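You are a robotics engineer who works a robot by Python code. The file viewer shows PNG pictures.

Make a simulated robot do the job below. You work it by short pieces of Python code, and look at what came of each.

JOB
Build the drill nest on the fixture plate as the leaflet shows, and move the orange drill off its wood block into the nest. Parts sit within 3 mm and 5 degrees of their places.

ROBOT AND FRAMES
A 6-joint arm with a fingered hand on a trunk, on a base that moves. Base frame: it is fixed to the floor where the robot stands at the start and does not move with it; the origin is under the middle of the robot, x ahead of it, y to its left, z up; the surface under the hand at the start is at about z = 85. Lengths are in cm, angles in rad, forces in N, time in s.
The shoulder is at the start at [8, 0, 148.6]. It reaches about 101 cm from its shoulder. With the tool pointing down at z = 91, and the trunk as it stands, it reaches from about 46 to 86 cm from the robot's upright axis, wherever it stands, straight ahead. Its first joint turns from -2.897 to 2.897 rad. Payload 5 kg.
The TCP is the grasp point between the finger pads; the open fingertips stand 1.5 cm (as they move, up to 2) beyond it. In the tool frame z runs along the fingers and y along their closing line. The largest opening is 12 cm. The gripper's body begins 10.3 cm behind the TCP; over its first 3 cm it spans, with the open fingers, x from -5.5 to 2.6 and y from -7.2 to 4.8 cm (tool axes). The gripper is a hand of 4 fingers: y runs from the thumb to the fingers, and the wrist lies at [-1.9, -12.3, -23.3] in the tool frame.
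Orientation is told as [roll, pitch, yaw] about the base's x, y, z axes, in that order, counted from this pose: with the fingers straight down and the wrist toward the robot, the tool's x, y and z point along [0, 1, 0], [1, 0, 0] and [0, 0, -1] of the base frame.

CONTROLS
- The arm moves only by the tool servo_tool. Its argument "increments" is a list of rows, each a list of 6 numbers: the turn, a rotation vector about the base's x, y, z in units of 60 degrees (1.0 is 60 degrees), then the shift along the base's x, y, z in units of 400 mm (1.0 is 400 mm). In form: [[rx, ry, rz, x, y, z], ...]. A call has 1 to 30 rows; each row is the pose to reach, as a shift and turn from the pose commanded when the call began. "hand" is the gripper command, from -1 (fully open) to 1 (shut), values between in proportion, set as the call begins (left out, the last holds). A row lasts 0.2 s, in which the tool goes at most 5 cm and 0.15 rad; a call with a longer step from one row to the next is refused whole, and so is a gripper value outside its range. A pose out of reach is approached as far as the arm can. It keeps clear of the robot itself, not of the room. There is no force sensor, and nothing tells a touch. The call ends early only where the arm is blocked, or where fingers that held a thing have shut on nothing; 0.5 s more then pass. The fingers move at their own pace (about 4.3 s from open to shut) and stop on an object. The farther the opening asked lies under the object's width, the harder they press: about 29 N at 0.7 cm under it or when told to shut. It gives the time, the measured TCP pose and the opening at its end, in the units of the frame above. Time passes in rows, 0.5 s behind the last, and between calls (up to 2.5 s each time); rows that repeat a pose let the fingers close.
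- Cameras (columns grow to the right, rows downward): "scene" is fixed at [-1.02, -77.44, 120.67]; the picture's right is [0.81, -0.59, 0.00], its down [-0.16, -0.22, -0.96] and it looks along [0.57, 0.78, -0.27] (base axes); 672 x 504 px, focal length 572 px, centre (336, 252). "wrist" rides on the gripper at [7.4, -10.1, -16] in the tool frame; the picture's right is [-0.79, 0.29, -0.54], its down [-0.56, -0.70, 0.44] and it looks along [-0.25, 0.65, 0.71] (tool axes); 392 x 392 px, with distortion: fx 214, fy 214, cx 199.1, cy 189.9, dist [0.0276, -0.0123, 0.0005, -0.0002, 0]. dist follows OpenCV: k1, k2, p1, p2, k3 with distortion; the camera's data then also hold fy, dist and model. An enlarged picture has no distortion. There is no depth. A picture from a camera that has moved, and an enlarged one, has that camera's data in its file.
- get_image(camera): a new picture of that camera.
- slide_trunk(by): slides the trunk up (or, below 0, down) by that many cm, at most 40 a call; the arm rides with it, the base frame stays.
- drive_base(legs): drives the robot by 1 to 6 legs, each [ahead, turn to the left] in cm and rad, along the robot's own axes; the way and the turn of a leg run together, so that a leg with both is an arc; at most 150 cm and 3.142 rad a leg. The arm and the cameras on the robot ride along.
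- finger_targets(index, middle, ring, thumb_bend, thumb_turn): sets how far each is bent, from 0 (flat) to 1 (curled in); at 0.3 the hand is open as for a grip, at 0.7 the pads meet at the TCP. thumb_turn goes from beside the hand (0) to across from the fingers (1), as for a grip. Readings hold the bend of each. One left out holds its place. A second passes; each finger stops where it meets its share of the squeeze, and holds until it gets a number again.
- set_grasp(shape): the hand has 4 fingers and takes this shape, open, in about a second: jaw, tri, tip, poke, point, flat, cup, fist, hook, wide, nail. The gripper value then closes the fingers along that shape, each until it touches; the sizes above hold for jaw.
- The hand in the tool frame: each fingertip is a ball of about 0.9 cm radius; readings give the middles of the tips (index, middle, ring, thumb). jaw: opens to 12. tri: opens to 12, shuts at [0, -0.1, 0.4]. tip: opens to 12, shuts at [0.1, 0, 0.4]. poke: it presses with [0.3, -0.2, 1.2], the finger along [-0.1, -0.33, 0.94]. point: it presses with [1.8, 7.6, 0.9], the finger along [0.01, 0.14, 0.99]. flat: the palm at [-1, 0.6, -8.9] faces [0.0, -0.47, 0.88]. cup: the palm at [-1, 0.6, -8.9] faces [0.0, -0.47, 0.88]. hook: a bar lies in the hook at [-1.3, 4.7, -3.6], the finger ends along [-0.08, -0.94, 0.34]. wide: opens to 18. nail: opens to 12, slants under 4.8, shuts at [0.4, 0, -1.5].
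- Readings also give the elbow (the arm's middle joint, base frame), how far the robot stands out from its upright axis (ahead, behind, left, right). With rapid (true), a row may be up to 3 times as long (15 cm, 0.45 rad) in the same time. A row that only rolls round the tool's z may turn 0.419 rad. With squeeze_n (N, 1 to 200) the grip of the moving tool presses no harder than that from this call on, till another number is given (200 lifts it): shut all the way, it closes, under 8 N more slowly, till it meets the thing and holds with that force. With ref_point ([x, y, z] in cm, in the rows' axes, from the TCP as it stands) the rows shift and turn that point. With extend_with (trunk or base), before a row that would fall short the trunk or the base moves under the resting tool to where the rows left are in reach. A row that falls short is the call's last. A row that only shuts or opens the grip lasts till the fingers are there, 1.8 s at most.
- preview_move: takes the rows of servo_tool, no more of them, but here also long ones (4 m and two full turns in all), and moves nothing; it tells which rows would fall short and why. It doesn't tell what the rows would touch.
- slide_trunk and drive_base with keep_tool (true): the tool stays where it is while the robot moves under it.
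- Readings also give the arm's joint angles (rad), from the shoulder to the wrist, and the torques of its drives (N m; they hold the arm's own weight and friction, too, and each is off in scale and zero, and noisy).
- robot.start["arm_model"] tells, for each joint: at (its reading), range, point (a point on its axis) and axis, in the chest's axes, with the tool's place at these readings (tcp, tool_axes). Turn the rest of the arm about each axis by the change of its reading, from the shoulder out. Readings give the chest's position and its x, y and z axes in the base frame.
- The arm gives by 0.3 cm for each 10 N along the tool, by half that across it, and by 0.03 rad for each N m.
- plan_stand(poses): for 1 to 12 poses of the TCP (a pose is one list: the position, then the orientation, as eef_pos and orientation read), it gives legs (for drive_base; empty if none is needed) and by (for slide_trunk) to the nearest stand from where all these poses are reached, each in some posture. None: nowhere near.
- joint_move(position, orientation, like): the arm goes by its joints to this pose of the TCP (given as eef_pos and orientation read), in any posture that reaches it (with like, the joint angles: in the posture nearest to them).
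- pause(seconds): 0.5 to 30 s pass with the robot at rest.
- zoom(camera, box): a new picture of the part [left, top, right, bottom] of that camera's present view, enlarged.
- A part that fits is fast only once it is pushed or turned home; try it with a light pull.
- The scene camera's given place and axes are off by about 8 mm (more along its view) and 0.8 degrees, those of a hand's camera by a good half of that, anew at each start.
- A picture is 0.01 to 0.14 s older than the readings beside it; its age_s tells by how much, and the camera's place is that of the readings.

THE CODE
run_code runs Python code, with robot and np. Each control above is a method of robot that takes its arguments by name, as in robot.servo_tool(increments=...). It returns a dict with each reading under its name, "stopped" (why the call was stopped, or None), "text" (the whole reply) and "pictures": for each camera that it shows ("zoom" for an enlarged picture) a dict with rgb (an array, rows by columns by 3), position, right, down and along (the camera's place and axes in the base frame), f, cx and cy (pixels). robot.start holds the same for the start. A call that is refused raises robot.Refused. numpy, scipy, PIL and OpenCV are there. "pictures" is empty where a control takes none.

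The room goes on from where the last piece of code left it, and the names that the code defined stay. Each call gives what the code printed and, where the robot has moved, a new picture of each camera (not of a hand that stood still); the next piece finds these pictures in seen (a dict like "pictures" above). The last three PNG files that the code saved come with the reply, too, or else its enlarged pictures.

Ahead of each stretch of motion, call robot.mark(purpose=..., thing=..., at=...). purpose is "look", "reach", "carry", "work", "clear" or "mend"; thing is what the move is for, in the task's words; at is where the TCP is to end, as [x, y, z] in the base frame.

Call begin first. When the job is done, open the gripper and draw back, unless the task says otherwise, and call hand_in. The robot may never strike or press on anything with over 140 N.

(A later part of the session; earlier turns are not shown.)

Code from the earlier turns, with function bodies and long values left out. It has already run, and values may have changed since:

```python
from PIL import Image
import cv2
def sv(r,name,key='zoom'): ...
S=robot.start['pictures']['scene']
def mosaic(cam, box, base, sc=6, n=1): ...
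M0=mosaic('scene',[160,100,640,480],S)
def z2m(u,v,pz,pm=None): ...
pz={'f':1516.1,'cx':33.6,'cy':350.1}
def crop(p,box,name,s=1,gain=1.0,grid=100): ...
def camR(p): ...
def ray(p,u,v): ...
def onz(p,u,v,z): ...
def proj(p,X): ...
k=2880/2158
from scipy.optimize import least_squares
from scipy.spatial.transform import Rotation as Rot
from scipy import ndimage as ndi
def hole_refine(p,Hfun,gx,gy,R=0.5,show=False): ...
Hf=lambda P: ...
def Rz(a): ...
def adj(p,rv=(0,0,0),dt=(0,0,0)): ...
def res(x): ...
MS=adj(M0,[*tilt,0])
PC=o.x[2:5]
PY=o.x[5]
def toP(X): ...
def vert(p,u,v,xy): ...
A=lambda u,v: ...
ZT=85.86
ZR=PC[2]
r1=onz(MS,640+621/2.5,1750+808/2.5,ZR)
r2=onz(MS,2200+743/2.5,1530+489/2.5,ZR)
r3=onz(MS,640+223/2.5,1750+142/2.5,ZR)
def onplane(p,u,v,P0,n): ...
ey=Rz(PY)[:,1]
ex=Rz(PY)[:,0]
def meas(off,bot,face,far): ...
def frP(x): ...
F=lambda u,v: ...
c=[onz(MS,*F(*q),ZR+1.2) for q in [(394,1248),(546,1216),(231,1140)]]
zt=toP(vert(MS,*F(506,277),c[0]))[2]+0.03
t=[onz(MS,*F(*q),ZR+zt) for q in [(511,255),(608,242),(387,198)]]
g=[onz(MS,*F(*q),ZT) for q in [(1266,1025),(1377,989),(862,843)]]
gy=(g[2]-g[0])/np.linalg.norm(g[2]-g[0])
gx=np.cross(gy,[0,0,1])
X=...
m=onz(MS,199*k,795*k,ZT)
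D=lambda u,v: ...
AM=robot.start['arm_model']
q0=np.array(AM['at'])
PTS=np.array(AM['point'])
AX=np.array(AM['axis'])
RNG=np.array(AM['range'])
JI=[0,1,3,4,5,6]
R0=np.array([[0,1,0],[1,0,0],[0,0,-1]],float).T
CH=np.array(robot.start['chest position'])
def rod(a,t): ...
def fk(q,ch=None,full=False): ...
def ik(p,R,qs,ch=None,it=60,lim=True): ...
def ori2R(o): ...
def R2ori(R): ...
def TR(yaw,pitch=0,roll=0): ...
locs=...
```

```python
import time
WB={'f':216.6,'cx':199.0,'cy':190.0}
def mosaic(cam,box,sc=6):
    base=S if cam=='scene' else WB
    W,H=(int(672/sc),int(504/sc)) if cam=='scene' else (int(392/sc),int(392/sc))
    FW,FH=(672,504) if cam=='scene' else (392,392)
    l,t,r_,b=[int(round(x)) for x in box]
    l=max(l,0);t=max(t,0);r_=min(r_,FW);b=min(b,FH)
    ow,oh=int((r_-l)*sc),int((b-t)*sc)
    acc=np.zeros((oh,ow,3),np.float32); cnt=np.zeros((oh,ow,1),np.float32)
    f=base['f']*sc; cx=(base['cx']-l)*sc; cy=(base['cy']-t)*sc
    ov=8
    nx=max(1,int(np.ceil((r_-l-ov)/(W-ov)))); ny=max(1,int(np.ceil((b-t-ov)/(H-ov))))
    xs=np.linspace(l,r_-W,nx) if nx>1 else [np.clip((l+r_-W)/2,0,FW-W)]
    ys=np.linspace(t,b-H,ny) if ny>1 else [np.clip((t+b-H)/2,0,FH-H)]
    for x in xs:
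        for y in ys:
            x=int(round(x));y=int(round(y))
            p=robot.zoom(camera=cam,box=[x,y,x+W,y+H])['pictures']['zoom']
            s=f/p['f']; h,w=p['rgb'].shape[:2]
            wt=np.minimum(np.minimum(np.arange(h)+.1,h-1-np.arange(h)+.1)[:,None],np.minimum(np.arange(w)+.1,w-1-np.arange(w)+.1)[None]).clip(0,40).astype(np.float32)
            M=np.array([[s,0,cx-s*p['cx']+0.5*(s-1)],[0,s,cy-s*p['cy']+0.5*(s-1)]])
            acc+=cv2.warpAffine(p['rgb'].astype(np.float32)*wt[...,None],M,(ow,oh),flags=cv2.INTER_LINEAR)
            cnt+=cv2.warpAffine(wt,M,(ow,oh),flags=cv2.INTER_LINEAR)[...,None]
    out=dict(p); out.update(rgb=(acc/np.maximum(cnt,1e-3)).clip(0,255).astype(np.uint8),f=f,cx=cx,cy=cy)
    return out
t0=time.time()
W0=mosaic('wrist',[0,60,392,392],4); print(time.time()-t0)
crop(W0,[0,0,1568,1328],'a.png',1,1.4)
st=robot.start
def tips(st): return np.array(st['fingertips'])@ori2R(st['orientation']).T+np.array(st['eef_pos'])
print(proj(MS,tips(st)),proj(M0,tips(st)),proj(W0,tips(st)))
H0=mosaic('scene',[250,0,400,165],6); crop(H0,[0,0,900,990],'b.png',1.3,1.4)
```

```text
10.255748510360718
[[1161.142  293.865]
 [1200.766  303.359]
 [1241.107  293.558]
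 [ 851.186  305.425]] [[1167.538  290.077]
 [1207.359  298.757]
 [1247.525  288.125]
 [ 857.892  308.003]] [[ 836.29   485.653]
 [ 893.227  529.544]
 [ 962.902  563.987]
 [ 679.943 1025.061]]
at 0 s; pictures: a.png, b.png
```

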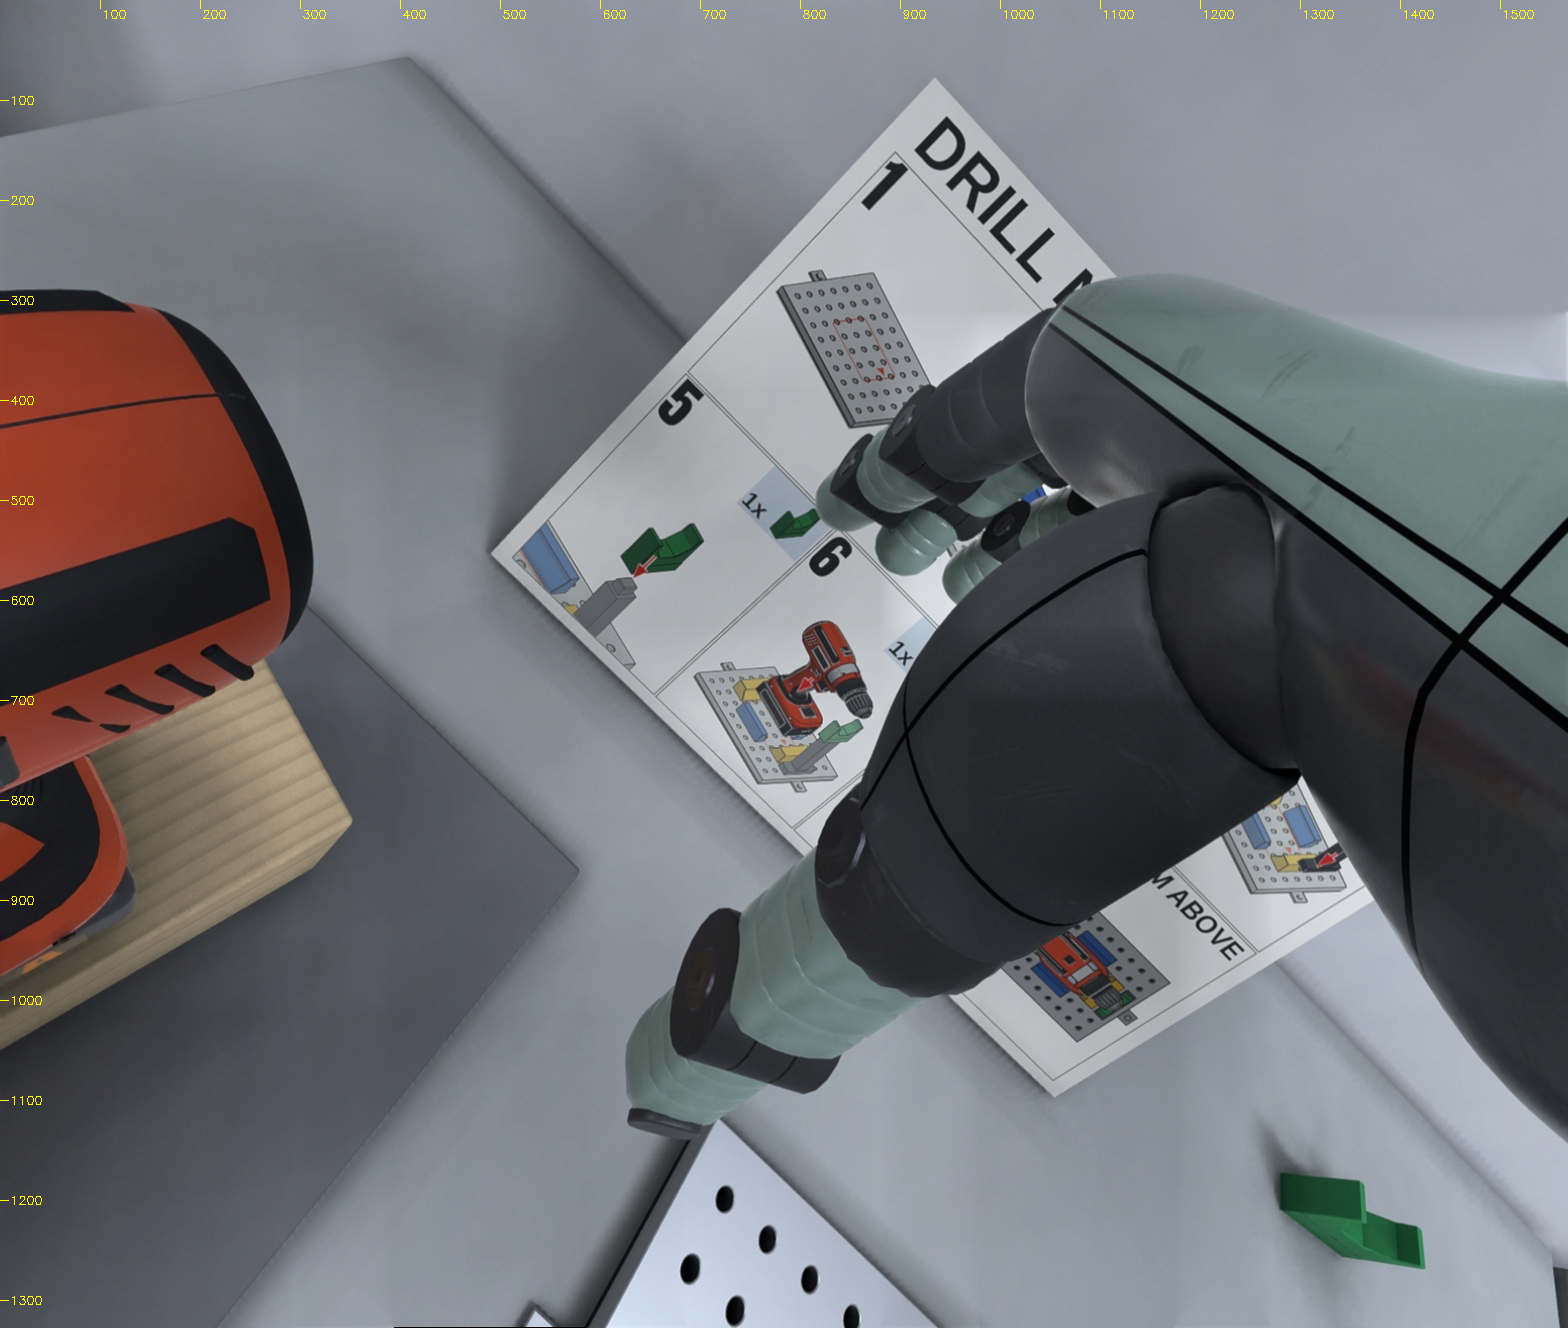

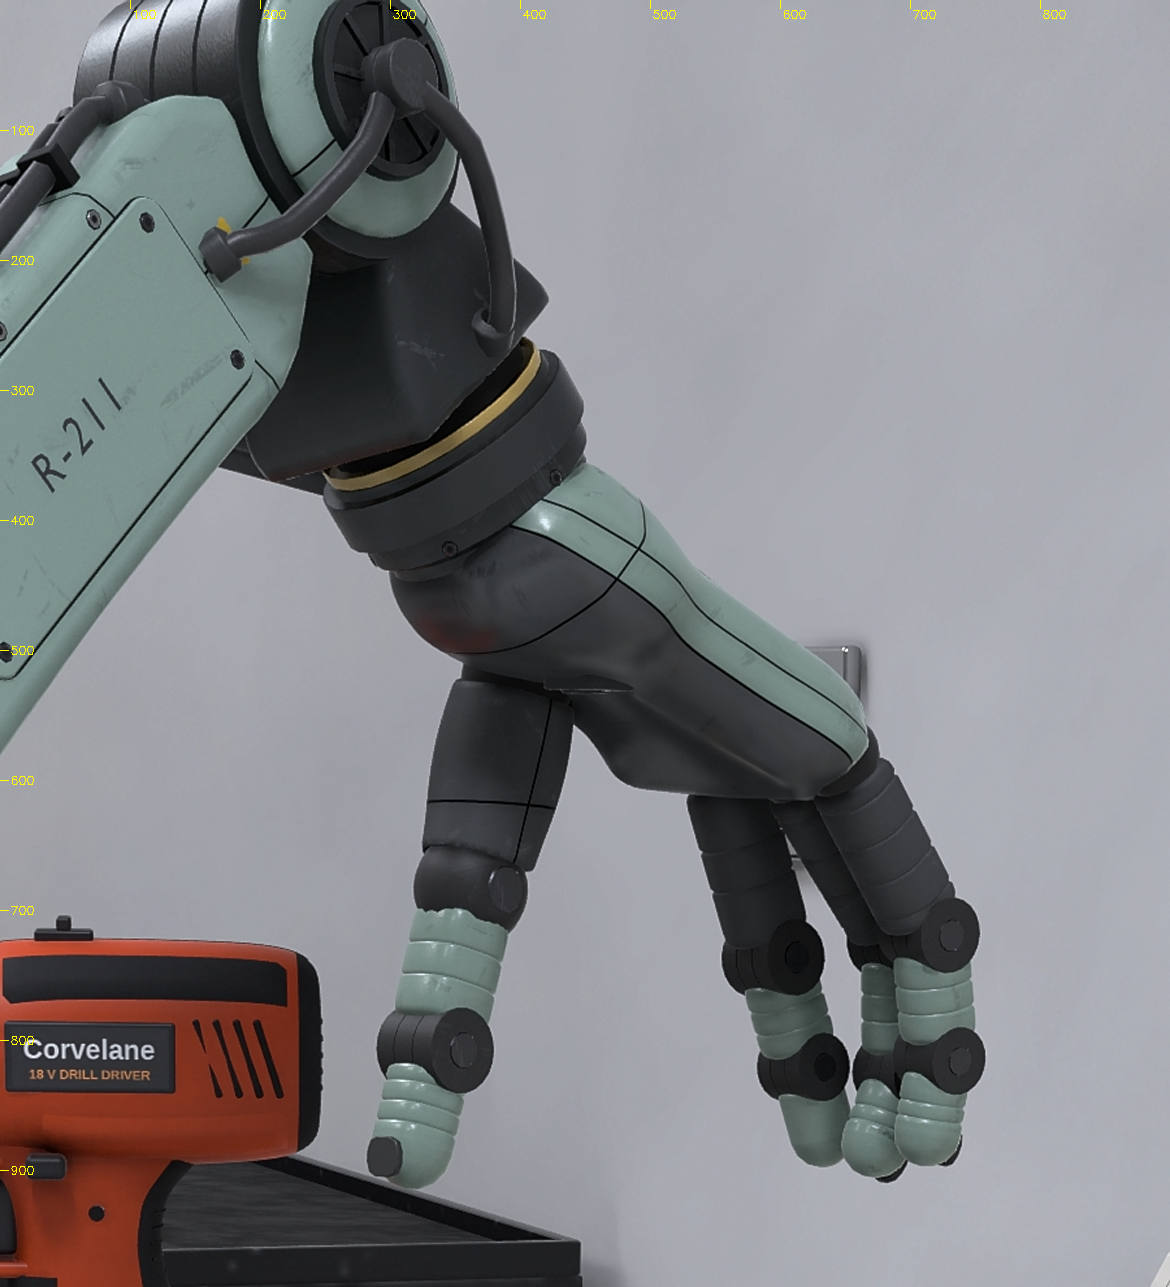

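```python
def pose(st): return np.array(st['eef_pos'],float),ori2R(st['orientation'])
p_,R_=pose(robot.start)
WC_t=R_.T@(W0['position']-p_); WC_R=camR(W0)@R_   # nominal mount (tool frame)
print(WC_t,WC_R)
# Everything is measured in plate frame P. Scene camera in P:
SC_pos=toP(MS['position']); SC_R=camR(MS)@Rz(PY)
def scP(p):
    q=dict(p); q['position']=SC_pos; q['right'],q['down'],q['along']=SC_R; return q
def unpack(x): return x[0:3],Rot.from_rotvec([x[10],x[11],0]).as_matrix()@Rz(x[3]),WC_t+x[4:7],WC_R@Rot.from_rotvec(x[7:10]).as_matrix()
def toolP(st,x=None):
    T,R,_,_=unpack(CAL if x is None else x); p,Rt=pose(st); return R.T@(p-T),R.T@Rt
def wrP(p,st,x=None):
    _,_,ct,cR=unpack(CAL if x is None else x); tp,tR=toolP(st,x)
    q=dict(p); q['position']=tp+tR@ct; q['right'],q['down'],q['along']=cR@tR.T; return q
def tipsP(st,x=None):
    tp,tR=toolP(st,x); return np.array(st['fingertips'])@tR.T+tp
def tri(*obs):
    A=np.zeros((3,3));b=np.zeros(3)
    for p,uv in obs:
        d=ray(p,*uv); w=p.get('w',1); Q=(np.eye(3)-np.outer(d,d))*w; A+=Q;b+=Q@p['position']
    return np.linalg.solve(A,b)
OBS=[] # (kind,...)
OBS.append(('w3',W0,robot.start,np.array([(9.5,12,0),(7.5,10,0),(7.5,7.5,0),(7.5,5,0),(5,10,0),(5,7.5,0)]),np.array([(718,1117),(725,1198),(767,1239),(809.5,1279),(690,1268),(735.5,1310)]),1.5))
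lf=[z2m(*q,pz) for q in [(243,34),(352,478),(83,328)]]
OBS.append(('ws',W0,robot.start,M0,[(lf[0],(934,78)),(lf[1],(1054,1097)),(lf[2],(491,553)),((833*k,712*k),(579,869)),(D(918,1025),(352,820)),(F(862,843),(1280,1208)),(F(1433,605),(1422,1227))],2.0))
OBS.append(('wt',W0,robot.start,[0,1,2],np.array([(846,500),(906,545),(972,580)]),4.0))
OBS.append(('st',H0,robot.start,[0,1,2,3],np.array([(822,1136),(872,1146),(926,1134),(417,1152)])/1.3,3.0))
def calres(x,verbose=False):
    out=[]
    for o in OBS:
        if o[0]=='w3': r=(proj(wrP(o[1],o[2],x),o[3])-o[4]).ravel()
        if o[0]=='ws':
            w=wrP(o[1],o[2],x); s=scP(o[3]); r=[]
            for a,b in o[4]:
                X=tri((dict(s,w=10),a),(w,b)); r+=list(proj(w,X)-b)
            r=np.array(r)
        if o[0]=='wt': r=(proj(wrP(o[1],o[2],x),tipsP(o[2],x)[o[3]])-o[4]).ravel()
        if o[0]=='st': r=(proj(scP(o[1]),tipsP(o[2],x)[o[3]])-o[4]).ravel()
        if o[0]=='wp':
            w=wrP(o[1],o[2],x); r=np.r_[w['position']-o[1]['position'],Rot.from_matrix(camR(w).T@camR(o[1])).as_rotvec()*30]
        if verbose: print(o[0],r.round(2))
        out+=list(r/o[-1])
    T,R,_,_=unpack(x)
    dp=R@SC_pos+T-M0['position']; dr=Rot.from_matrix((SC_R@R.T).T@camR(M0)).as_rotvec()
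    if verbose: print('scene cam off',dp,np.degrees(dr))
    return np.r_[out,x[4:7]/0.3,x[7:10]/0.006,x[10:12]/0.001,dp/0.8,dr[2]/0.012]
def calib(x0):
    o=least_squares(calres,x0); calres(o.x,True); print(o.x,np.degrees(o.x[3])); print(np.sqrt(np.diag(np.linalg.inv(o.jac.T@o.jac)))); return o.x
CAL=calib(np.r_[PC,PY,np.zeros(8)])
```

```text
[  7.274 -10.09  -15.977] [[-0.79   0.288 -0.541]
 [-0.559 -0.701  0.443]
 [-0.251  0.653  0.715]]
w3 [-0.45 -1.04  0.13  0.51  0.72 -0.14  0.35 -0.21  0.42  0.21 -0.1   0.25]
ws [ 0.47 -0.38  1.16 -0.76 -1.85  0.93  0.11 -0.07  0.54 -0.3  -0.27  0.14 -1.74  0.65]
wt [-1.31  0.17 -3.88 -0.31  0.67 -0.08]
st [-0.35 -0.25  1.55  1.37  1.15  0.37 -0.05 -2.16]
scene cam off [-0.119  1.337 -0.782] [-0.672 -0.944 -0.255]
[52.134 -2.158 86.643 -0.249  0.124  0.356  0.165  0.001 -0.003  0.01  -0.     0.   ] -14.264210886701667
[0.114 0.141 0.056 0.004 0.103 0.112 0.108 0.003 0.003 0.004 0.001 0.001]
at 0 s; pictures: none, as the robot has not moved
```

```python
def B(p):
    T,R,_,_=unpack(CAL); return np.asarray(p,float)@R.T+T
def RB(yaw,pitch=0,roll=0):
    T,R,_,_=unpack(CAL); return R@TR(yaw,pitch,roll)
def reach(p,yaw,ch,pitch=0,roll=0):
    q,ok=ik(B(p),RB(0,pitch,roll),q0,ch,lim=False)
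    for a in np.linspace(0,yaw,8): q,ok=ik(B(p),RB(a,pitch,roll),q,ch,lim=False)
    return q,ok
for dz in (0,7):
    ch=CH+[0,0,dz]; print('trunk',dz)
    for n,p,yaw in [('b1',(-12,-34),-90),('b2',(-6,-34),-90),('b2',(-6,-34),90),('y1',(0,-34),90),('y2',(6,-34),-90),('pf',(5,0),-90),('pf',(5,0),90),('pn',(-5,0),90),('pn',(-5,0),-90)]:
        print(n,yaw,[(z,)+reach([*p,z],yaw,ch) for z in (2,8)])
```

```text
trunk 0
b1 -90 [(2, array([ 0.661, -0.138,  0.   ,  1.947, -0.585, -1.524,  1.1  ]), True), (8, array([ 0.661, -0.106,  0.   ,  2.095, -0.588, -1.675,  1.   ]), True)]
b2 -90 [(2, array([ 0.597, -0.002,  0.   ,  1.807, -0.602, -1.556,  1.154]), True), (8, array([ 0.597,  0.028,  0.   ,  1.952, -0.607, -1.7  ,  1.054]), True)]
b2 90 [(2, array([ 1.01 ,  0.42 ,  0.   ,  1.234,  0.519, -2.071, -2.176]), True), (8, array([ 1.01 ,  0.43 ,  0.   ,  1.395,  0.577, -2.217, -2.07 ]), True)]
y1 90 [(2, array([ 0.939,  0.559,  0.   ,  1.003,  0.524, -1.957, -2.159]), True), (8, array([ 0.939,  0.553,  0.   ,  1.189,  0.571, -2.111, -2.054]), True)]
y2 -90 [(2, array([ 0.514,  0.281,  0.   ,  1.445, -0.62 , -1.538,  1.266]), True), (8, array([ 0.514,  0.3  ,  0.   ,  1.594, -0.624, -1.675,  1.168]), True)]
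pf -90 [(2, array([-0.178,  0.33 ,  0.   ,  1.373, -0.626, -1.931,  1.839]), True), (8, array([-0.178,  0.346,  0.   ,  1.526, -0.672, -2.065,  1.727]), True)]
pf 90 [(2, array([ 0.318,  0.315,  0.   ,  1.395,  0.652, -1.723, -1.541]), True), (8, array([ 0.318,  0.332,  0.   ,  1.547,  0.676, -1.856, -1.435]), True)]
pn 90 [(2, array([ 0.335,  0.065,  0.   ,  1.729,  0.663, -1.8  , -1.502]), True), (8, array([ 0.335,  0.094,  0.   ,  1.873,  0.696, -1.935, -1.389]), True)]
pn -90 [(2, array([-0.276,  0.105,  0.   ,  1.68 , -0.629, -2.054,  1.872]), True), (8, array([-0.276,  0.132,  0.   ,  1.825, -0.694, -2.19 ,  1.748]), True)]
trunk 7
b1 -90 [(2, array([ 0.661, -0.142,  0.   ,  1.745, -0.6  , -1.354,  1.216]), True), (8, array([ 0.661, -0.141,  0.   ,  1.92 , -0.586, -1.5  ,  1.117]), True)]
b2 -90 [(2, array([ 0.597, -0.005,  0.   ,  1.605, -0.613, -1.387,  1.271]), True), (8, array([ 0.597, -0.005,  0.   ,  1.78 , -0.602, -1.532,  1.171]), True)]
b2 90 [(2, array([ 1.01 ,  0.452,  0.   ,  0.976,  0.473, -1.872, -2.293]), True), (8, array([ 1.01 ,  0.422,  0.   ,  1.202,  0.512, -2.045, -2.192]), True)]
y1 90 [(2, array([ 0.939,  0.634,  0.   ,  0.656,  0.488, -1.719, -2.295]), True), (8, array([ 0.939,  0.564,  0.   ,  0.965,  0.518, -1.928, -2.176]), True)]
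y2 -90 [(2, array([ 0.514,  0.293,  0.   ,  1.222, -0.635, -1.367,  1.391]), True), (8, array([ 0.514,  0.28 ,  0.   ,  1.416, -0.621, -1.515,  1.283]), True)]
pf -90 [(2, array([-0.178,  0.347,  0.   ,  1.141, -0.591, -1.754,  1.966]), True), (8, array([-0.178,  0.33 ,  0.   ,  1.344, -0.619, -1.907,  1.857]), True)]
pf 90 [(2, array([ 0.318,  0.331,  0.   ,  1.166,  0.644, -1.553, -1.67 ]), True), (8, array([ 0.318,  0.315,  0.   ,  1.366,  0.65 , -1.7  , -1.559]), True)]
pn 90 [(2, array([ 0.335,  0.064,  0.   ,  1.525,  0.644, -1.637, -1.628]), True), (8, array([ 0.335,  0.063,  0.   ,  1.702,  0.659, -1.777, -1.521]), True)]
pn -90 [(2, array([-0.276,  0.105,  0.   ,  1.475, -0.58 , -1.885,  1.998]), True), (8, array([-0.276,  0.103,  0.   ,  1.654, -0.62 , -2.031,  1.891]), True)]
at 0 s; pictures: none, as the robot has not moved
```

```python
from scipy.spatial.transform import Slerp
ST=robot.start; CMD=pose(ST); LOG=[]
def upd(r,reset=False):
    global ST,CMD
    ST=r; LOG.append({k:v for k,v in r.items() if k!='pictures'})
    if reset: CMD=pose(r)
    tp,tR=toolP(r)
    print('t',r['clock'],'stop',r['stopped'],'TCP(P)',tp.round(2),'rpy',np.degrees(R2ori(tR)).round(2),'err',(pose(r)[0]-CMD[0]).round(2),np.degrees(Rot.from_matrix(pose(r)[1]@CMD[1].T).as_rotvec()).round(2),'gap',r['finger_gap'])
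    print('   tips',r['fingertips'],'bend',r['bend'],'\n   q',r['joint angles'],'tau',r['joint torques'],'chest',r['chest position'])
    return r
def path(wps,v=3.5,w=0.125,start=None,smooth=0.8,nmin=2,ramp=2.5):
    # wps: list of (p,R[,speed]) in base frame -> list of poses, corners rounded, eased at both ends
    p,R=start or CMD; P=[p];Q=[Rot.from_matrix(R).as_quat()];T=[0]
    for wp in wps:
        p2,R2=np.asarray(wp[0],float),wp[1]; vv=wp[2] if len(wp)>2 else v
        d=max(np.linalg.norm(p2-p)/vv,Rot.from_matrix(R2@R.T).magnitude()/w,1e-3)
        T.append(T[-1]+d);P.append(p2);Q.append(Rot.from_matrix(R2).as_quat());p,R=p2,R2
    T=np.array(T);P=np.array(P); ds=0.02; s=np.linspace(0,T[-1],max(int(T[-1]/ds),20))
    PP=np.stack([np.interp(s,T,P[:,i]) for i in range(3)],1); QQ=Slerp(T,Rot.from_quat(Q))(s).as_quat()
    for i in range(1,len(QQ)):
        if QQ[i]@QQ[i-1]<0: QQ[i]*=-1
    Z=np.c_[PP,QQ]
    if smooth and len(wps)>1:
        m=min(int(smooth/ds),len(Z)-1); Zp=np.r_[2*Z[0]-Z[m:0:-1],Z,2*Z[-1]-Z[-2:-m-2:-1]]
        Z=ndi.uniform_filter1d(Zp,2*m+1,axis=0)[m:-m]
    n=max(int(np.ceil(T[-1]+min(ramp,T[-1]))),nmin); ra=min(n-T[-1],n/2)
    tt=np.linspace(0,n,2001); vel=np.minimum(1,np.minimum(tt,n-tt)/max(ra,1e-3)); ss=np.cumsum(vel); ss=ss/ss[-1]*T[-1]
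    si=np.interp(np.arange(1,n+1),tt,ss)
    ZZ=np.stack([np.interp(si,s,Z[:,i]) for i in range(7)],1)
    return [(z[:3],Rot.from_quat(z[3:]).as_matrix()) for z in ZZ]
def rows(ps,start=None):
    p,R=start or CMD
    return [[float(x) for x in np.r_[Rot.from_matrix(R2@R.T).as_rotvec()/(np.pi/3),(p2-p)/40]] for p2,R2 in ps]
def check(ps,ch=None,q=None,show=False):
    q=np.array(ST['joint angles']) if q is None else q; ch=np.array(ST['chest position']) if ch is None else ch; Qs=[]
    for p,R in ps:
        q,ok=ik(p,R,q,ch,lim=False); Qs.append(q)
        if not ok: print('IK fail',p)
        if show:
            Pj=fk(q,ch,True)[2]; print(p.round(1),np.degrees(R2ori(R)).round(0),q.round(2),'elb',Pj[2].round(0),'wr',Pj[4].round(0))
    Qs=np.array(Qs); mar=np.minimum(Qs-RNG[:,0],RNG[:,1]-Qs)[:,JI].min(0); print('rows',len(ps),'margins',mar.round(2)); return mar.min()>0.03
def run(ps,**kw):
    global CMD
    for i in range(0,len(ps),30):
        seg=ps[i:i+30]
        r=robot.servo_tool(increments=rows(seg),**kw); CMD=seg[-1]; upd(r)
        if r['stopped']: print(r['text']); break
    return r
def hv(gap): return float(np.clip(1-gap/6,-1,1))
def mark(purpose,thing,at): robot.mark(purpose=purpose,thing=thing,at=[round(float(x),2) for x in at])
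s0=(CMD[0]+[0,0,7],CMD[1])
ps=path([(B([-4,-26,17]),RB(-72)),(B([-6.1,-34.05,9]),RB(-90)),(B([-6.1,-34.05,5]),RB(-90),2.5)],start=s0,v=4.2,smooth=1.5)
check(ps,CH+[0,0,7],show=True)
```

```text
[ 68.2  19.7 116.7] [-0. -0. -1.] [-0.36  0.49  0.    1.77 -0.22 -1.65  0.29] elb [ 29.   8. 121.] wr [ 56.  18. 140.]
[ 67.3  18.2 116.3] [-0. -0. -4.] [-0.35  0.46  0.    1.81 -0.25 -1.66  0.31] elb [ 28.   7. 121.] wr [ 55.  17. 140.]
[ 65.9  15.6 115.6] [-0. -0. -8.] [-0.33  0.41  0.    1.87 -0.28 -1.68  0.36] elb [ 27.   6. 120.] wr [ 53.  16. 139.]
[ 63.9  12.2 114.6] [ -0.  -0. -15.] [-0.3   0.35  0.    1.94 -0.33 -1.71  0.42] elb [ 25.   5. 119.] wr [ 52.  13. 138.]
[ 61.9   8.7 113.6] [ -0.  -0. -21.] [-0.27  0.28  0.    2.   -0.37 -1.73  0.47] elb [ 23.   4. 118.] wr [ 50.  11. 137.]
[ 59.9   5.1 112.6] [ -0.  -0. -28.] [-0.23  0.23  0.    2.05 -0.41 -1.74  0.53] elb [ 20.   3. 117.] wr [ 48.   9. 136.]
[ 57.9   1.6 111.6] [ -0.  -0. -34.] [-0.18  0.17  0.    2.09 -0.45 -1.75  0.58] elb [ 18.   2. 116.] wr [ 47.   7. 135.]
[ 55.8  -1.9 110.6] [ -0.  -0. -41.] [-0.12  0.12  0.    2.13 -0.47 -1.76  0.63] elb [ 17.   1. 116.] wr [ 45.   5. 134.]
[ 53.8  -5.5 109.6] [ -0.  -0. -48.] [-0.06  0.08  0.    2.15 -0.5  -1.76  0.68] elb [ 15.   0. 115.] wr [ 44.   2. 133.]
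[ 51.8  -9.  108.6] [ -0.  -0. -54.] [ 0.    0.04  0.    2.16 -0.52 -1.75  0.73] elb [ 13.  -0. 115.] wr [ 43.  -0. 132.]
[ 49.8 -12.6 107.6] [ -0.  -0. -61.] [ 0.08  0.    0.    2.17 -0.53 -1.75  0.77] elb [ 12.  -0. 115.] wr [ 42.  -3. 131.]
[ 47.7 -16.1 106.6] [ -0.  -0. -67.] [ 0.16 -0.02  0.    2.16 -0.54 -1.73  0.81] elb [ 11.  -1. 115.] wr [ 41.  -6. 130.]
[ 45.7 -19.6 105.6] [ -0.  -0. -74.] [ 0.25 -0.04  0.    2.14 -0.55 -1.72  0.84] elb [ 10.  -1. 115.] wr [ 40.  -8. 129.]
[ 43.7 -23.1 104.4] [ -0.  -0. -80.] [ 0.34 -0.04  0.    2.12 -0.56 -1.7   0.88] elb [ 10.  -1. 115.] wr [ 40. -11. 128.]
[ 41.9 -26.3 102.7] [ -0.  -0. -87.] [ 0.42 -0.04  0.    2.06 -0.57 -1.67  0.93] elb [ 10.  -1. 115.] wr [ 39. -14. 126.]
[ 40.3 -29.3 100.4] [ -0.  -0. -93.] [ 0.5  -0.04  0.    1.98 -0.58 -1.63  1.  ] elb [ 10.  -1. 115.] wr [ 39. -17. 124.]
[ 39.  -31.6  97.6] [ -0.  -0. -99.] [ 0.55 -0.02  0.    1.89 -0.59 -1.58  1.09] elb [ 10.  -2. 115.] wr [ 39. -19. 121.]
[ 38.2 -33.   95. ] [  -0.   -0. -103.] [ 0.58 -0.01  0.    1.8  -0.6  -1.53  1.15] elb [ 11.  -2. 115.] wr [ 39. -21. 118.]
[ 37.9 -33.6  93.1] [  -0.   -0. -104.] [ 0.6  -0.01  0.    1.74 -0.6  -1.49  1.19] elb [ 11.  -2. 115.] wr [ 39. -21. 116.]
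[ 37.8 -33.7  92. ] [  -0.   -0. -104.] [ 0.6  -0.01  0.    1.71 -0.6  -1.47  1.21] elb [ 11.  -2. 115.] wr [ 39. -21. 115.]
[ 37.8 -33.7  91.6] [  -0.   -0. -104.] [ 0.6  -0.01  0.    1.7  -0.61 -1.46  1.22] elb [ 11.  -2. 115.] wr [ 39. -21. 115.]
rows 21 margins [2.26 1.11 0.4  2.26 0.25 1.78]
at 0 s; pictures: none, as the robot has not moved
```

```python
mark('reach','blue side block',B([-6.1,-34.05,1.85]))
upd(robot.slide_trunk(by=7),True)
upd(robot.set_grasp(shape='tip'))
ps=path([(B([-4,-26,17]),RB(-72)),(B([-6.1,-34.05,9]),RB(-90)),(B([-6.1,-34.05,5]),RB(-90),2.5)],v=4.2,smooth=1.5)
if check(ps): r=run(ps,hand=hv(9.6))
print(r['text'])
```

```text
t 1.4 stop None TCP(P) [10.5  25.63 30.16] rpy [-0.05 -0.01 14.26] err [0. 0. 0.] [0. 0. 0.] gap 11.95
   tips [[0.8, 6.8, 0.38], [-1.4, 6.88, 0.53], [-3.63, 6.89, 0.0], [-0.04, -6.99, 0.23]] bend [0.3, 0.3, 0.3, 0.3, 0.97] 
   q [-0.36, 0.496, 0.0, 1.758, -0.215, -1.639, 0.278] tau [1.69, 23.63, 0.86, 7.12, -0.35, 1.22, 0.11] chest [-0.04, 0.11, 155.61]
t 2.3 stop None TCP(P) [10.38 25.67 30.22] rpy [-0.05 -0.01 14.26] err [-0.1   0.07  0.06] [0. 0. 0.] gap 11.29
   tips [[0.13, 6.86, 0.23], [-1.2, -0.39, -5.39], [-3.31, -0.77, -6.09], [-0.04, -6.99, 0.23]] bend [0.31, 0.92, 0.92, 0.3, 0.97] 
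   q [-0.361, 0.497, 0.0, 1.758, -0.215, -1.639, 0.278] tau [0.66, 22.75, 1.37, 7.34, -0.26, 1.21, 0.07] chest [-0.06, 0.11, 155.61]
rows 20 margins [2.26 1.11 0.4  2.26 0.25 1.79]
t 7.1 stop None TCP(P) [ -6.23 -34.03   5.01] rpy [ -0.11   0.07 -90.01] err [-0.12  0.05  0.01] [ 0.09  0.09 -0.01] gap 9.47
   tips [[0.01, 5.68, 0.49], [-1.22, -0.38, -5.59], [-3.3, -0.78, -6.46], [0.09, -5.78, 0.31]] bend [0.37, 0.93, 0.95, 0.39, 0.98] 
   q [0.606, -0.016, 0.0, 1.703, -0.602, -1.457, 1.213] tau [-0.04, 10.86, 0.71, 8.01, -1.12, 0.54, 0.23] chest [-0.06, 0.1, 155.61]
clock: 7.1
eef_pos: [37.71, -33.6, 91.66]
orientation: [-0.002, 0.001, -1.82]
finger_gap: 9.47
shape: tip
bend: [0.37, 0.93, 0.95, 0.39, 0.98]
fingertips: [[0.01, 5.68, 0.49], [-1.22, -0.38, -5.59], [-3.3, -0.78, -6.46], [0.09, -5.78, 0.31]]
joint angles: [0.606, -0.016, 0.0, 1.703, -0.602, -1.457, 1.213]
joint torques: [-0.04, 10.86, 0.71, 8.01, -1.12, 0.54, 0.23]
elbow: [10.54, -1.95, 114.75]
joints allow a turn about the tool's z of: [1.047, -3.316]
trunk travel left (down, up): [-83.5, 0.5]
robot x, y, heading: [-0.12, 0.19, 0.0]
stands out: [49.6, 29.6, 33.8, 40.8]
chest position: [-0.06, 0.1, 155.61]
chest axes: [[1.0, 0.0, 0.0001], [0.0, 1.0, 0.0], [-0.0001, 0.0, 1.0]]
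at 7 s; pictures: scene, wrist
```

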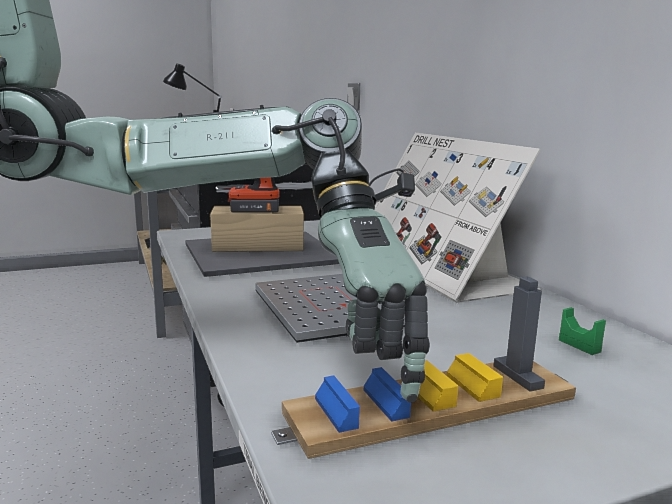

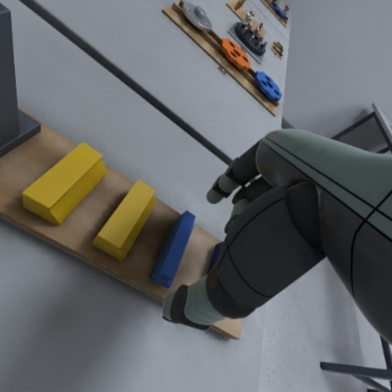

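```python
def prism(prof,L,c=0.05,axis='y'):
    # prof: ccw polygon (x,z); extruded along y with chamfer c. returns list of polygon faces (outward normals)
    prof=np.array(prof,float); n=len(prof)
    e=np.roll(prof,-1,0)-prof; e/=np.linalg.norm(e,axis=1)[:,None]; nin=np.c_[-e[:,1],e[:,0]]; npv=np.roll(nin,1,0)
    ins=prof+c*(nin+npv)/(1+(nin*npv).sum(1))[:,None]
    rings=[(ins,-L/2),(prof,-L/2+c),(prof,L/2-c),(ins,L/2)] if c>0 else [(prof,-L/2),(prof,L/2)]
    V=[np.c_[p[:,0],np.full(n,y),p[:,1]] for p,y in rings]
    Fs=[V[0],V[-1][::-1]]
    for a,b in zip(V[:-1],V[1:]):
        for i in range(n): j=(i+1)%n; Fs.append(np.array([a[i],b[i],b[j],a[j]]))
    if axis=='x': Fs=[f@Rz(np.pi/2).T for f in Fs]
    return Fs
def box(x,y,z0,z1,c=0): return prism([(-x/2,z0),(x/2,z0),(x/2,z1),(-x/2,z1)],y,c)
class Mesh:
    def __init__(s,Fs):
        s.F=Fs; s.N=[]
        for f in Fs:
            nn=np.cross(f,np.roll(f,-1,0)).sum(0); s.N.append(nn/np.linalg.norm(nn))
        E={}
        for i,f in enumerate(Fs):
            for a,b in zip(f,np.roll(f,-1,0)):
                key=tuple(sorted([tuple(a.round(4)),tuple(b.round(4))])); E.setdefault(key,[]).append(i)
        s.E=[(np.array(k_[0]),np.array(k_[1]),v) for k_,v in E.items()]
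        s.small=[min(np.linalg.norm(f-np.roll(f,-1,0),axis=1))<0.12 and len(f)==4 for f in Fs]
    def samples(s,c,step=0.15,allv=False):
        fr=[(c-f[0])@n>0 for f,n in zip(s.F,s.N)]; P=[];Dd=[];Sil=[]
        for a,b,fs in s.E:
            v=[fr[i] for i in fs]
            if not any(v): continue
            sil=not all(v)
            if not sil and any(s.small[i] for i in fs) and not allv: continue
            Ln=np.linalg.norm(b-a); m=int(Ln/step)
            for t in (np.arange(m)+.5)/max(m,1): P.append(a+t*(b-a));Dd.append((b-a)/Ln);Sil.append(sil)
        P=np.array(P);Dd=np.array(Dd);Sil=np.array(Sil); vis=~s.hides(P,c)
        return P[vis],Dd[vis],Sil[vis]
    def hides(s,P,c):
        from matplotlib.path import Path
        hid=np.zeros(len(P),bool); d=c-P; d=d/np.linalg.norm(d,axis=1)[:,None]
        for f,n in zip(s.F,s.N):
            t=((f[0]-P)@n)/(d@n+1e-12); X=P+t[:,None]*d; ax=[i for i in range(3) if i!=np.abs(n).argmax()]
            hid|=(t>0.02)&inpoly(f[:,ax],X[:,ax])
        return hid
def inpoly(poly,X):
    ins=np.zeros(len(X),bool)
    for a,b in zip(poly,np.roll(poly,-1,0)):
        if a[1]==b[1]: continue
        ins^=((a[1]>X[:,1])!=(b[1]>X[:,1]))&(X[:,0]<(b[0]-a[0])*(X[:,1]-a[1])/(b[1]-a[1])+a[0])
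    return ins
def _hides(s,P,c):
    hid=np.zeros(len(P),bool); d=c-P; d=d/np.linalg.norm(d,axis=1)[:,None]
    for f,n in zip(s.F,s.N):
        t=((f[0]-P)@n)/(d@n+1e-12); X=P+t[:,None]*d; ax=[i for i in range(3) if i!=np.abs(n).argmax()]
        hid|=(t>0.02)&inpoly(f[:,ax],X[:,ax])
    return hid
Mesh.hides=_hides
def wedge(w,L): return Mesh(prism([(-w,0),(0.9,0),(0.9,2.6),(1-w,2.6),(1-w,2.1),(-w,0.6)],L))
BLUE=wedge(1.36,7.1); YEL=wedge(2.15,6.75)
def I(x,y,z=0,yaw=0): return (np.array([x,y,z],float),Rz(np.radians(yaw)))
def overlay(p,items,name,box=None,s=1,gain=1.3,pts=None,step=0.15):
    l,t,r,b=box or (0,0,p['rgb'].shape[1],p['rgb'].shape[0])
    im=cv2.resize((p['rgb'][t:b,l:r]*float(gain)).clip(0,255).astype(np.uint8),None,fx=s,fy=s,interpolation=cv2.INTER_CUBIC)
    for m,(T,R) in items:
        P,_,_=m.samples(R.T@(p['position']-T),step,True)
        for u,v in (proj(p,P@R.T+T)-[l,t])*s-0.5: cv2.circle(im,(int(u*16),int(v*16)),12,(255,0,0),-1,cv2.LINE_AA,4)
    if pts is not None:
        for u,v in (proj(p,pts)-[l,t])*s-0.5:
            if abs(u)<1e4 and abs(v)<1e4: cv2.circle(im,(int(u*16),int(v*16)),20,(255,0,255),-1,cv2.LINE_AA,4)
    Image.fromarray(im).save(name)
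def bbox(p,P,base,m=8):
    q=dict(p,**{k_:base[k_] for k_ in ('f','cx','cy')}); uv=proj(q,P); return [*(uv.min(0)-m),*(uv.max(0)+m)]
W1=mosaic('wrist',[0,100,270,345],6); S1=mosaic('scene',[310,280,510,440]); ST1=ST
RY=-34.05
rack=[(BLUE,I(-12,RY)),(BLUE,I(-6,RY)),(YEL,I(0,RY)),(YEL,I(6,RY))]
overlay(wrP(W1,ST),rack,'a.png',pts=tipsP(ST)); overlay(scP(S1),rack,'b.png',pts=tipsP(ST))
```

```text
at 7 s; pictures: a.png, b.png
```

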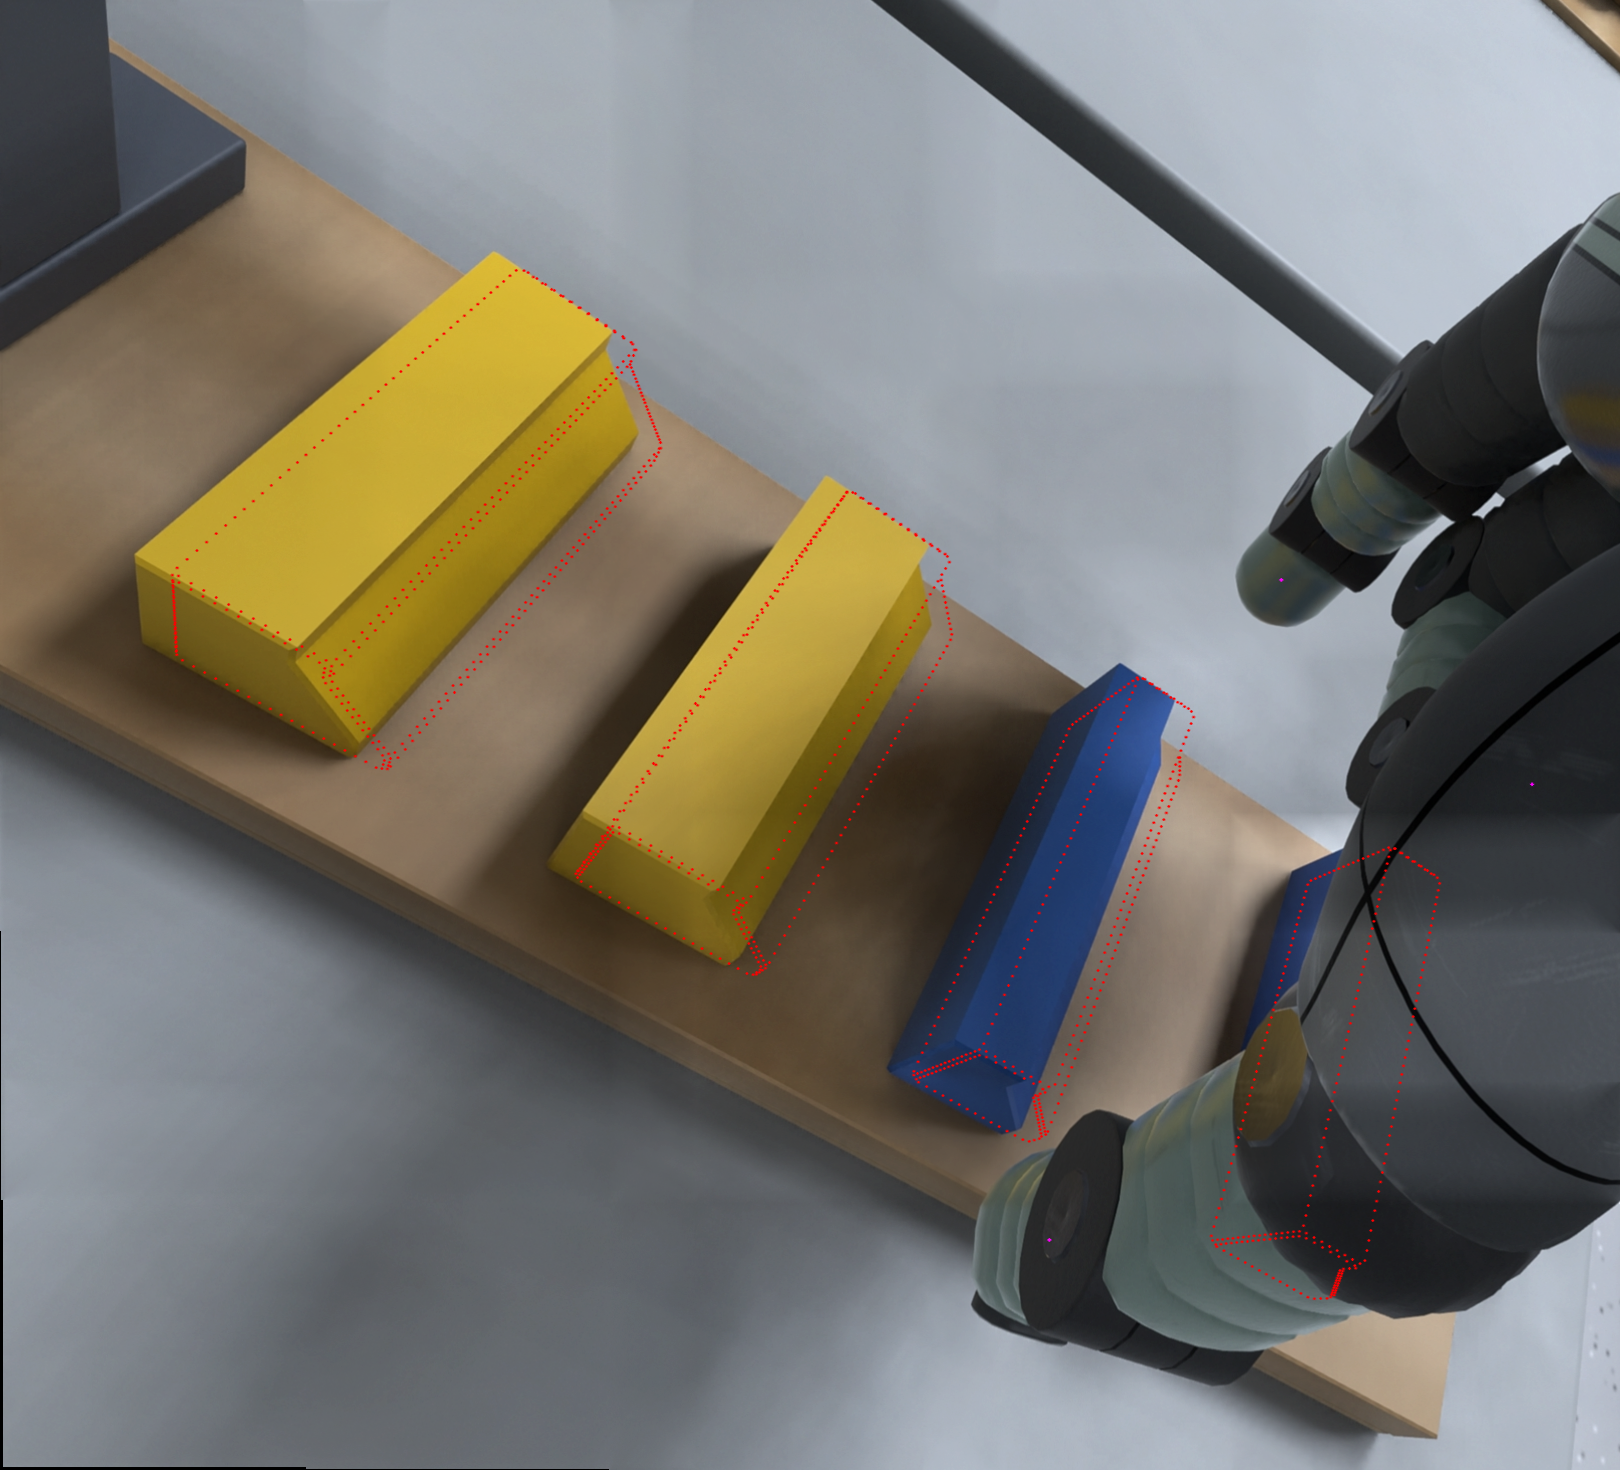

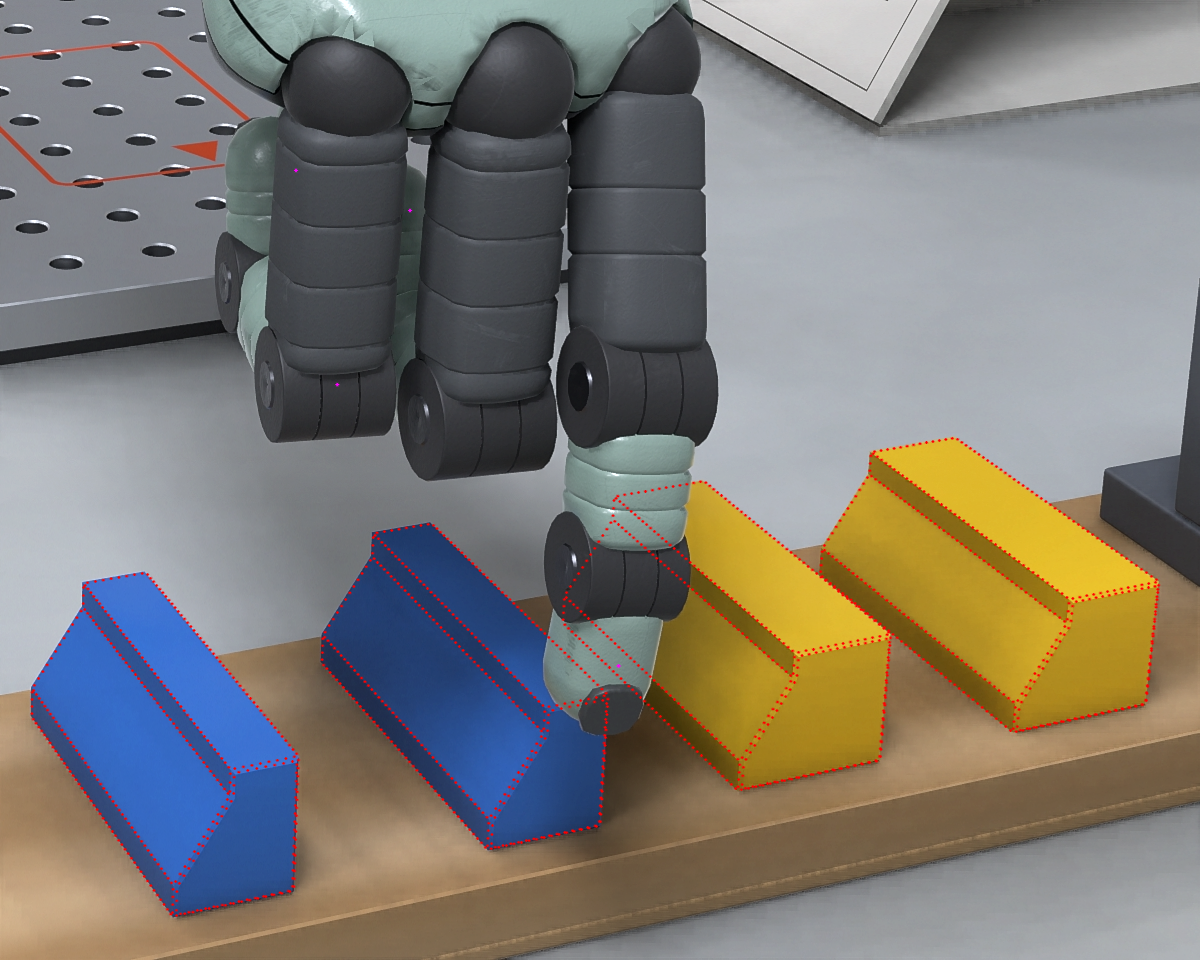

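```python
def edge_obs(p,m,TR_,rng,col=None,others=(),step=0.12,zmin=None,keep=None,thr=2.0,sil_only=False):
    T,R=TR_; c=R.T@(p['position']-T); P,Dd,Sil=m.samples(c,step)
    ok=np.ones(len(P),bool)
    if keep is not None: ok&=keep(P)
    if sil_only: ok&=Sil
    Xw=P@R.T+T
    for m2,(T2,R2) in others: ok&=~m2.hides((Xw-T2)@R2,R2.T@(p['position']-T2))
    uv=proj(p,Xw); d=proj(p,(P+0.01*Dd)@R.T+T)-uv; d/=np.linalg.norm(d,axis=1)[:,None]; n=np.c_[-d[:,1],d[:,0]]
    h,w=p['rgb'].shape[:2]; mg=rng+10; ok&=(uv[:,0]>mg)&(uv[:,0]<w-mg)&(uv[:,1]>mg)&(uv[:,1]<h-mg)
    P,uv,n,d,Sil=P[ok],uv[ok],n[ok],d[ok],Sil[ok]
    if len(P)==0: return P,uv,n
    if '_f' not in p: p['_f']=cv2.GaussianBlur(p['rgb'].astype(np.float32),(0,0),0.8)
    s=np.arange(-rng-4,rng+4.01,0.25); prof=0
    for o in (-1.5,0,1.5):
        G=(uv[:,None]+s[None,:,None]*n[:,None]+o*d[:,None]-0.5).astype(np.float32)
        prof=prof+cv2.remap(p['_f'],G[...,0],G[...,1],cv2.INTER_LINEAR)/3
    g=np.linalg.norm(ndi.gaussian_filter1d(prof,2.5,axis=1,order=1),axis=2)*4
    pk=(g>=np.roll(g,1,1))&(g>np.roll(g,-1,1))&(np.abs(s)<=rng)[None]&(g>thr)
    if col is not None:
        a=col(np.roll(prof,12,1)); b=col(np.roll(prof,-12,1)); pk&=np.where(Sil[:,None],a^b,a&b)
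    sc=np.where(pk,np.sqrt(g)*np.exp(-0.5*(s/rng*1.2)**2),0); j=sc.argmax(1); ok=sc.max(1)>0
    i=np.arange(len(j)); jm=np.clip(j,1,len(s)-2); y0,y1,y2=g[i,jm-1],g[i,jm],g[i,jm+1]
    off=s[jm]+0.25*0.5*(y0-y2)/(y0-2*y1+y2-1e-9)
    return P[ok],(uv+off[:,None]*n)[ok],n[ok]
isblue=lambda c:(c[...,2]>1.6*c[...,0]+4)&(c[...,2]>1.25*c[...,1])
isyel=lambda c:(c[...,0]>1.9*c[...,2]+5)&(c[...,1]>1.75*c[...,2]+5)&(c[...,1]>0.74*c[...,0])
isgreen=lambda c:(c[...,1]>1.6*c[...,0]+3)&(c[...,1]>1.25*c[...,2])
BLUE.col=isblue; YEL.col=isyel
def fitcam(p,items,rngs=(30,15,6,3),pts=None):
    for rng in rngs:
        O=[]
        for i,(m,tr) in enumerate(items):
            P,uv,n=edge_obs(p,m,tr,rng,getattr(m,'col',None),others=items[:i]+items[i+1:]); O.append((P@tr[1].T+tr[0],uv,n))
        X,uv,n=[np.concatenate(z) for z in zip(*O)]
        def f(x):
            q=adj(p,x[:3],x[3:]); r=((proj(q,X)-uv)*n).sum(1)
            return r if pts is None else np.r_[r,3*(proj(q,pts[0])-pts[1]).ravel()]
        o=least_squares(f,np.zeros(6),loss='cauchy',f_scale=max(rng/5,0.7)); p=adj(p,o.x[:3],o.x[3:])
    print('fitcam n',len(X),'med',np.median(np.abs(o.fun)).round(2)); return p
def pnp(p,X,uv):
    o=least_squares(lambda x:(proj(adj(p,x[:3],x[3:]),np.array(X))-np.array(uv)).ravel(),np.zeros(6)); print('pnp',np.abs(o.fun).max().round(2)); return adj(p,o.x[:3],o.x[3:])
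w=pnp(wrP(W1,ST1),[(6.9,RY-3.37,2.6),(6.9,RY+3.37,2.6),(.9,RY-3.37,2.6),(.9,RY+3.37,0),(-5.1,RY-3.55,2.6),(-5.1,RY+3.55,0),(-17,RY+4.5,0)],[(493,251),(134,557),(828,476),(548,866),(1120,662),(887,1070),(1438,1436)])
W1P=fitcam(w,rack[1:],(8,4,3))
print(W1P['position'],wrP(W1,ST1)['position'])
overlay(W1P,rack,'a.png')
OBS.append(('wp',W1P,ST1,0.07))
OBS.append(('wt',W1,ST1,[0],np.array([(1284,579)]),4.0))
OBS.append(('st',S1,ST1,[0],np.array([(598,668)]),4.0))
CAL=calib(CAL); print(toolP(ST)[0],tipsP(ST))
```

```text
pnp 1.71
fitcam n 723 med 0.31
[  0.77  -24.331  20.823] [  1.196 -24.313  20.82 ]
w3 [-0.69 -1.3  -0.09  0.37  0.58 -0.19  0.3  -0.18  0.14  0.15 -0.3   0.3 ]
ws [ 0.57 -0.47  1.39 -0.92 -1.93  0.98  0.03 -0.02  0.28 -0.16  0.17 -0.09 -1.08  0.41]
wt [-0.63  0.57 -3.12  0.44  1.57  1.01]
st [-0.52 -0.36  1.18  1.26  0.56  0.27 -1.66 -2.55]
wp [ 0.04  0.03 -0.03  0.02 -0.04 -0.02]
wt [-1.86  1.63]
st [ 0.07 -0.64]
scene cam off [ 0.41   1.025 -0.82 ] [-0.663 -0.959  0.025]
[52.309 -2.207 86.625 -0.244  0.029  0.345  0.215  0.002 -0.003  0.015 -0.    -0.   ] -13.983873537132714
[0.044 0.05  0.04  0.001 0.049 0.058 0.058 0.002 0.001 0.002 0.001 0.001]
[ -6.58  -33.99    5.035] [[ -6.6   -39.67    4.539]
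 [ -7.786 -33.61   10.628]
 [ -9.862 -33.2    11.503]
 [ -6.461 -28.211   4.731]]
at 7 s; pictures: a.png
```

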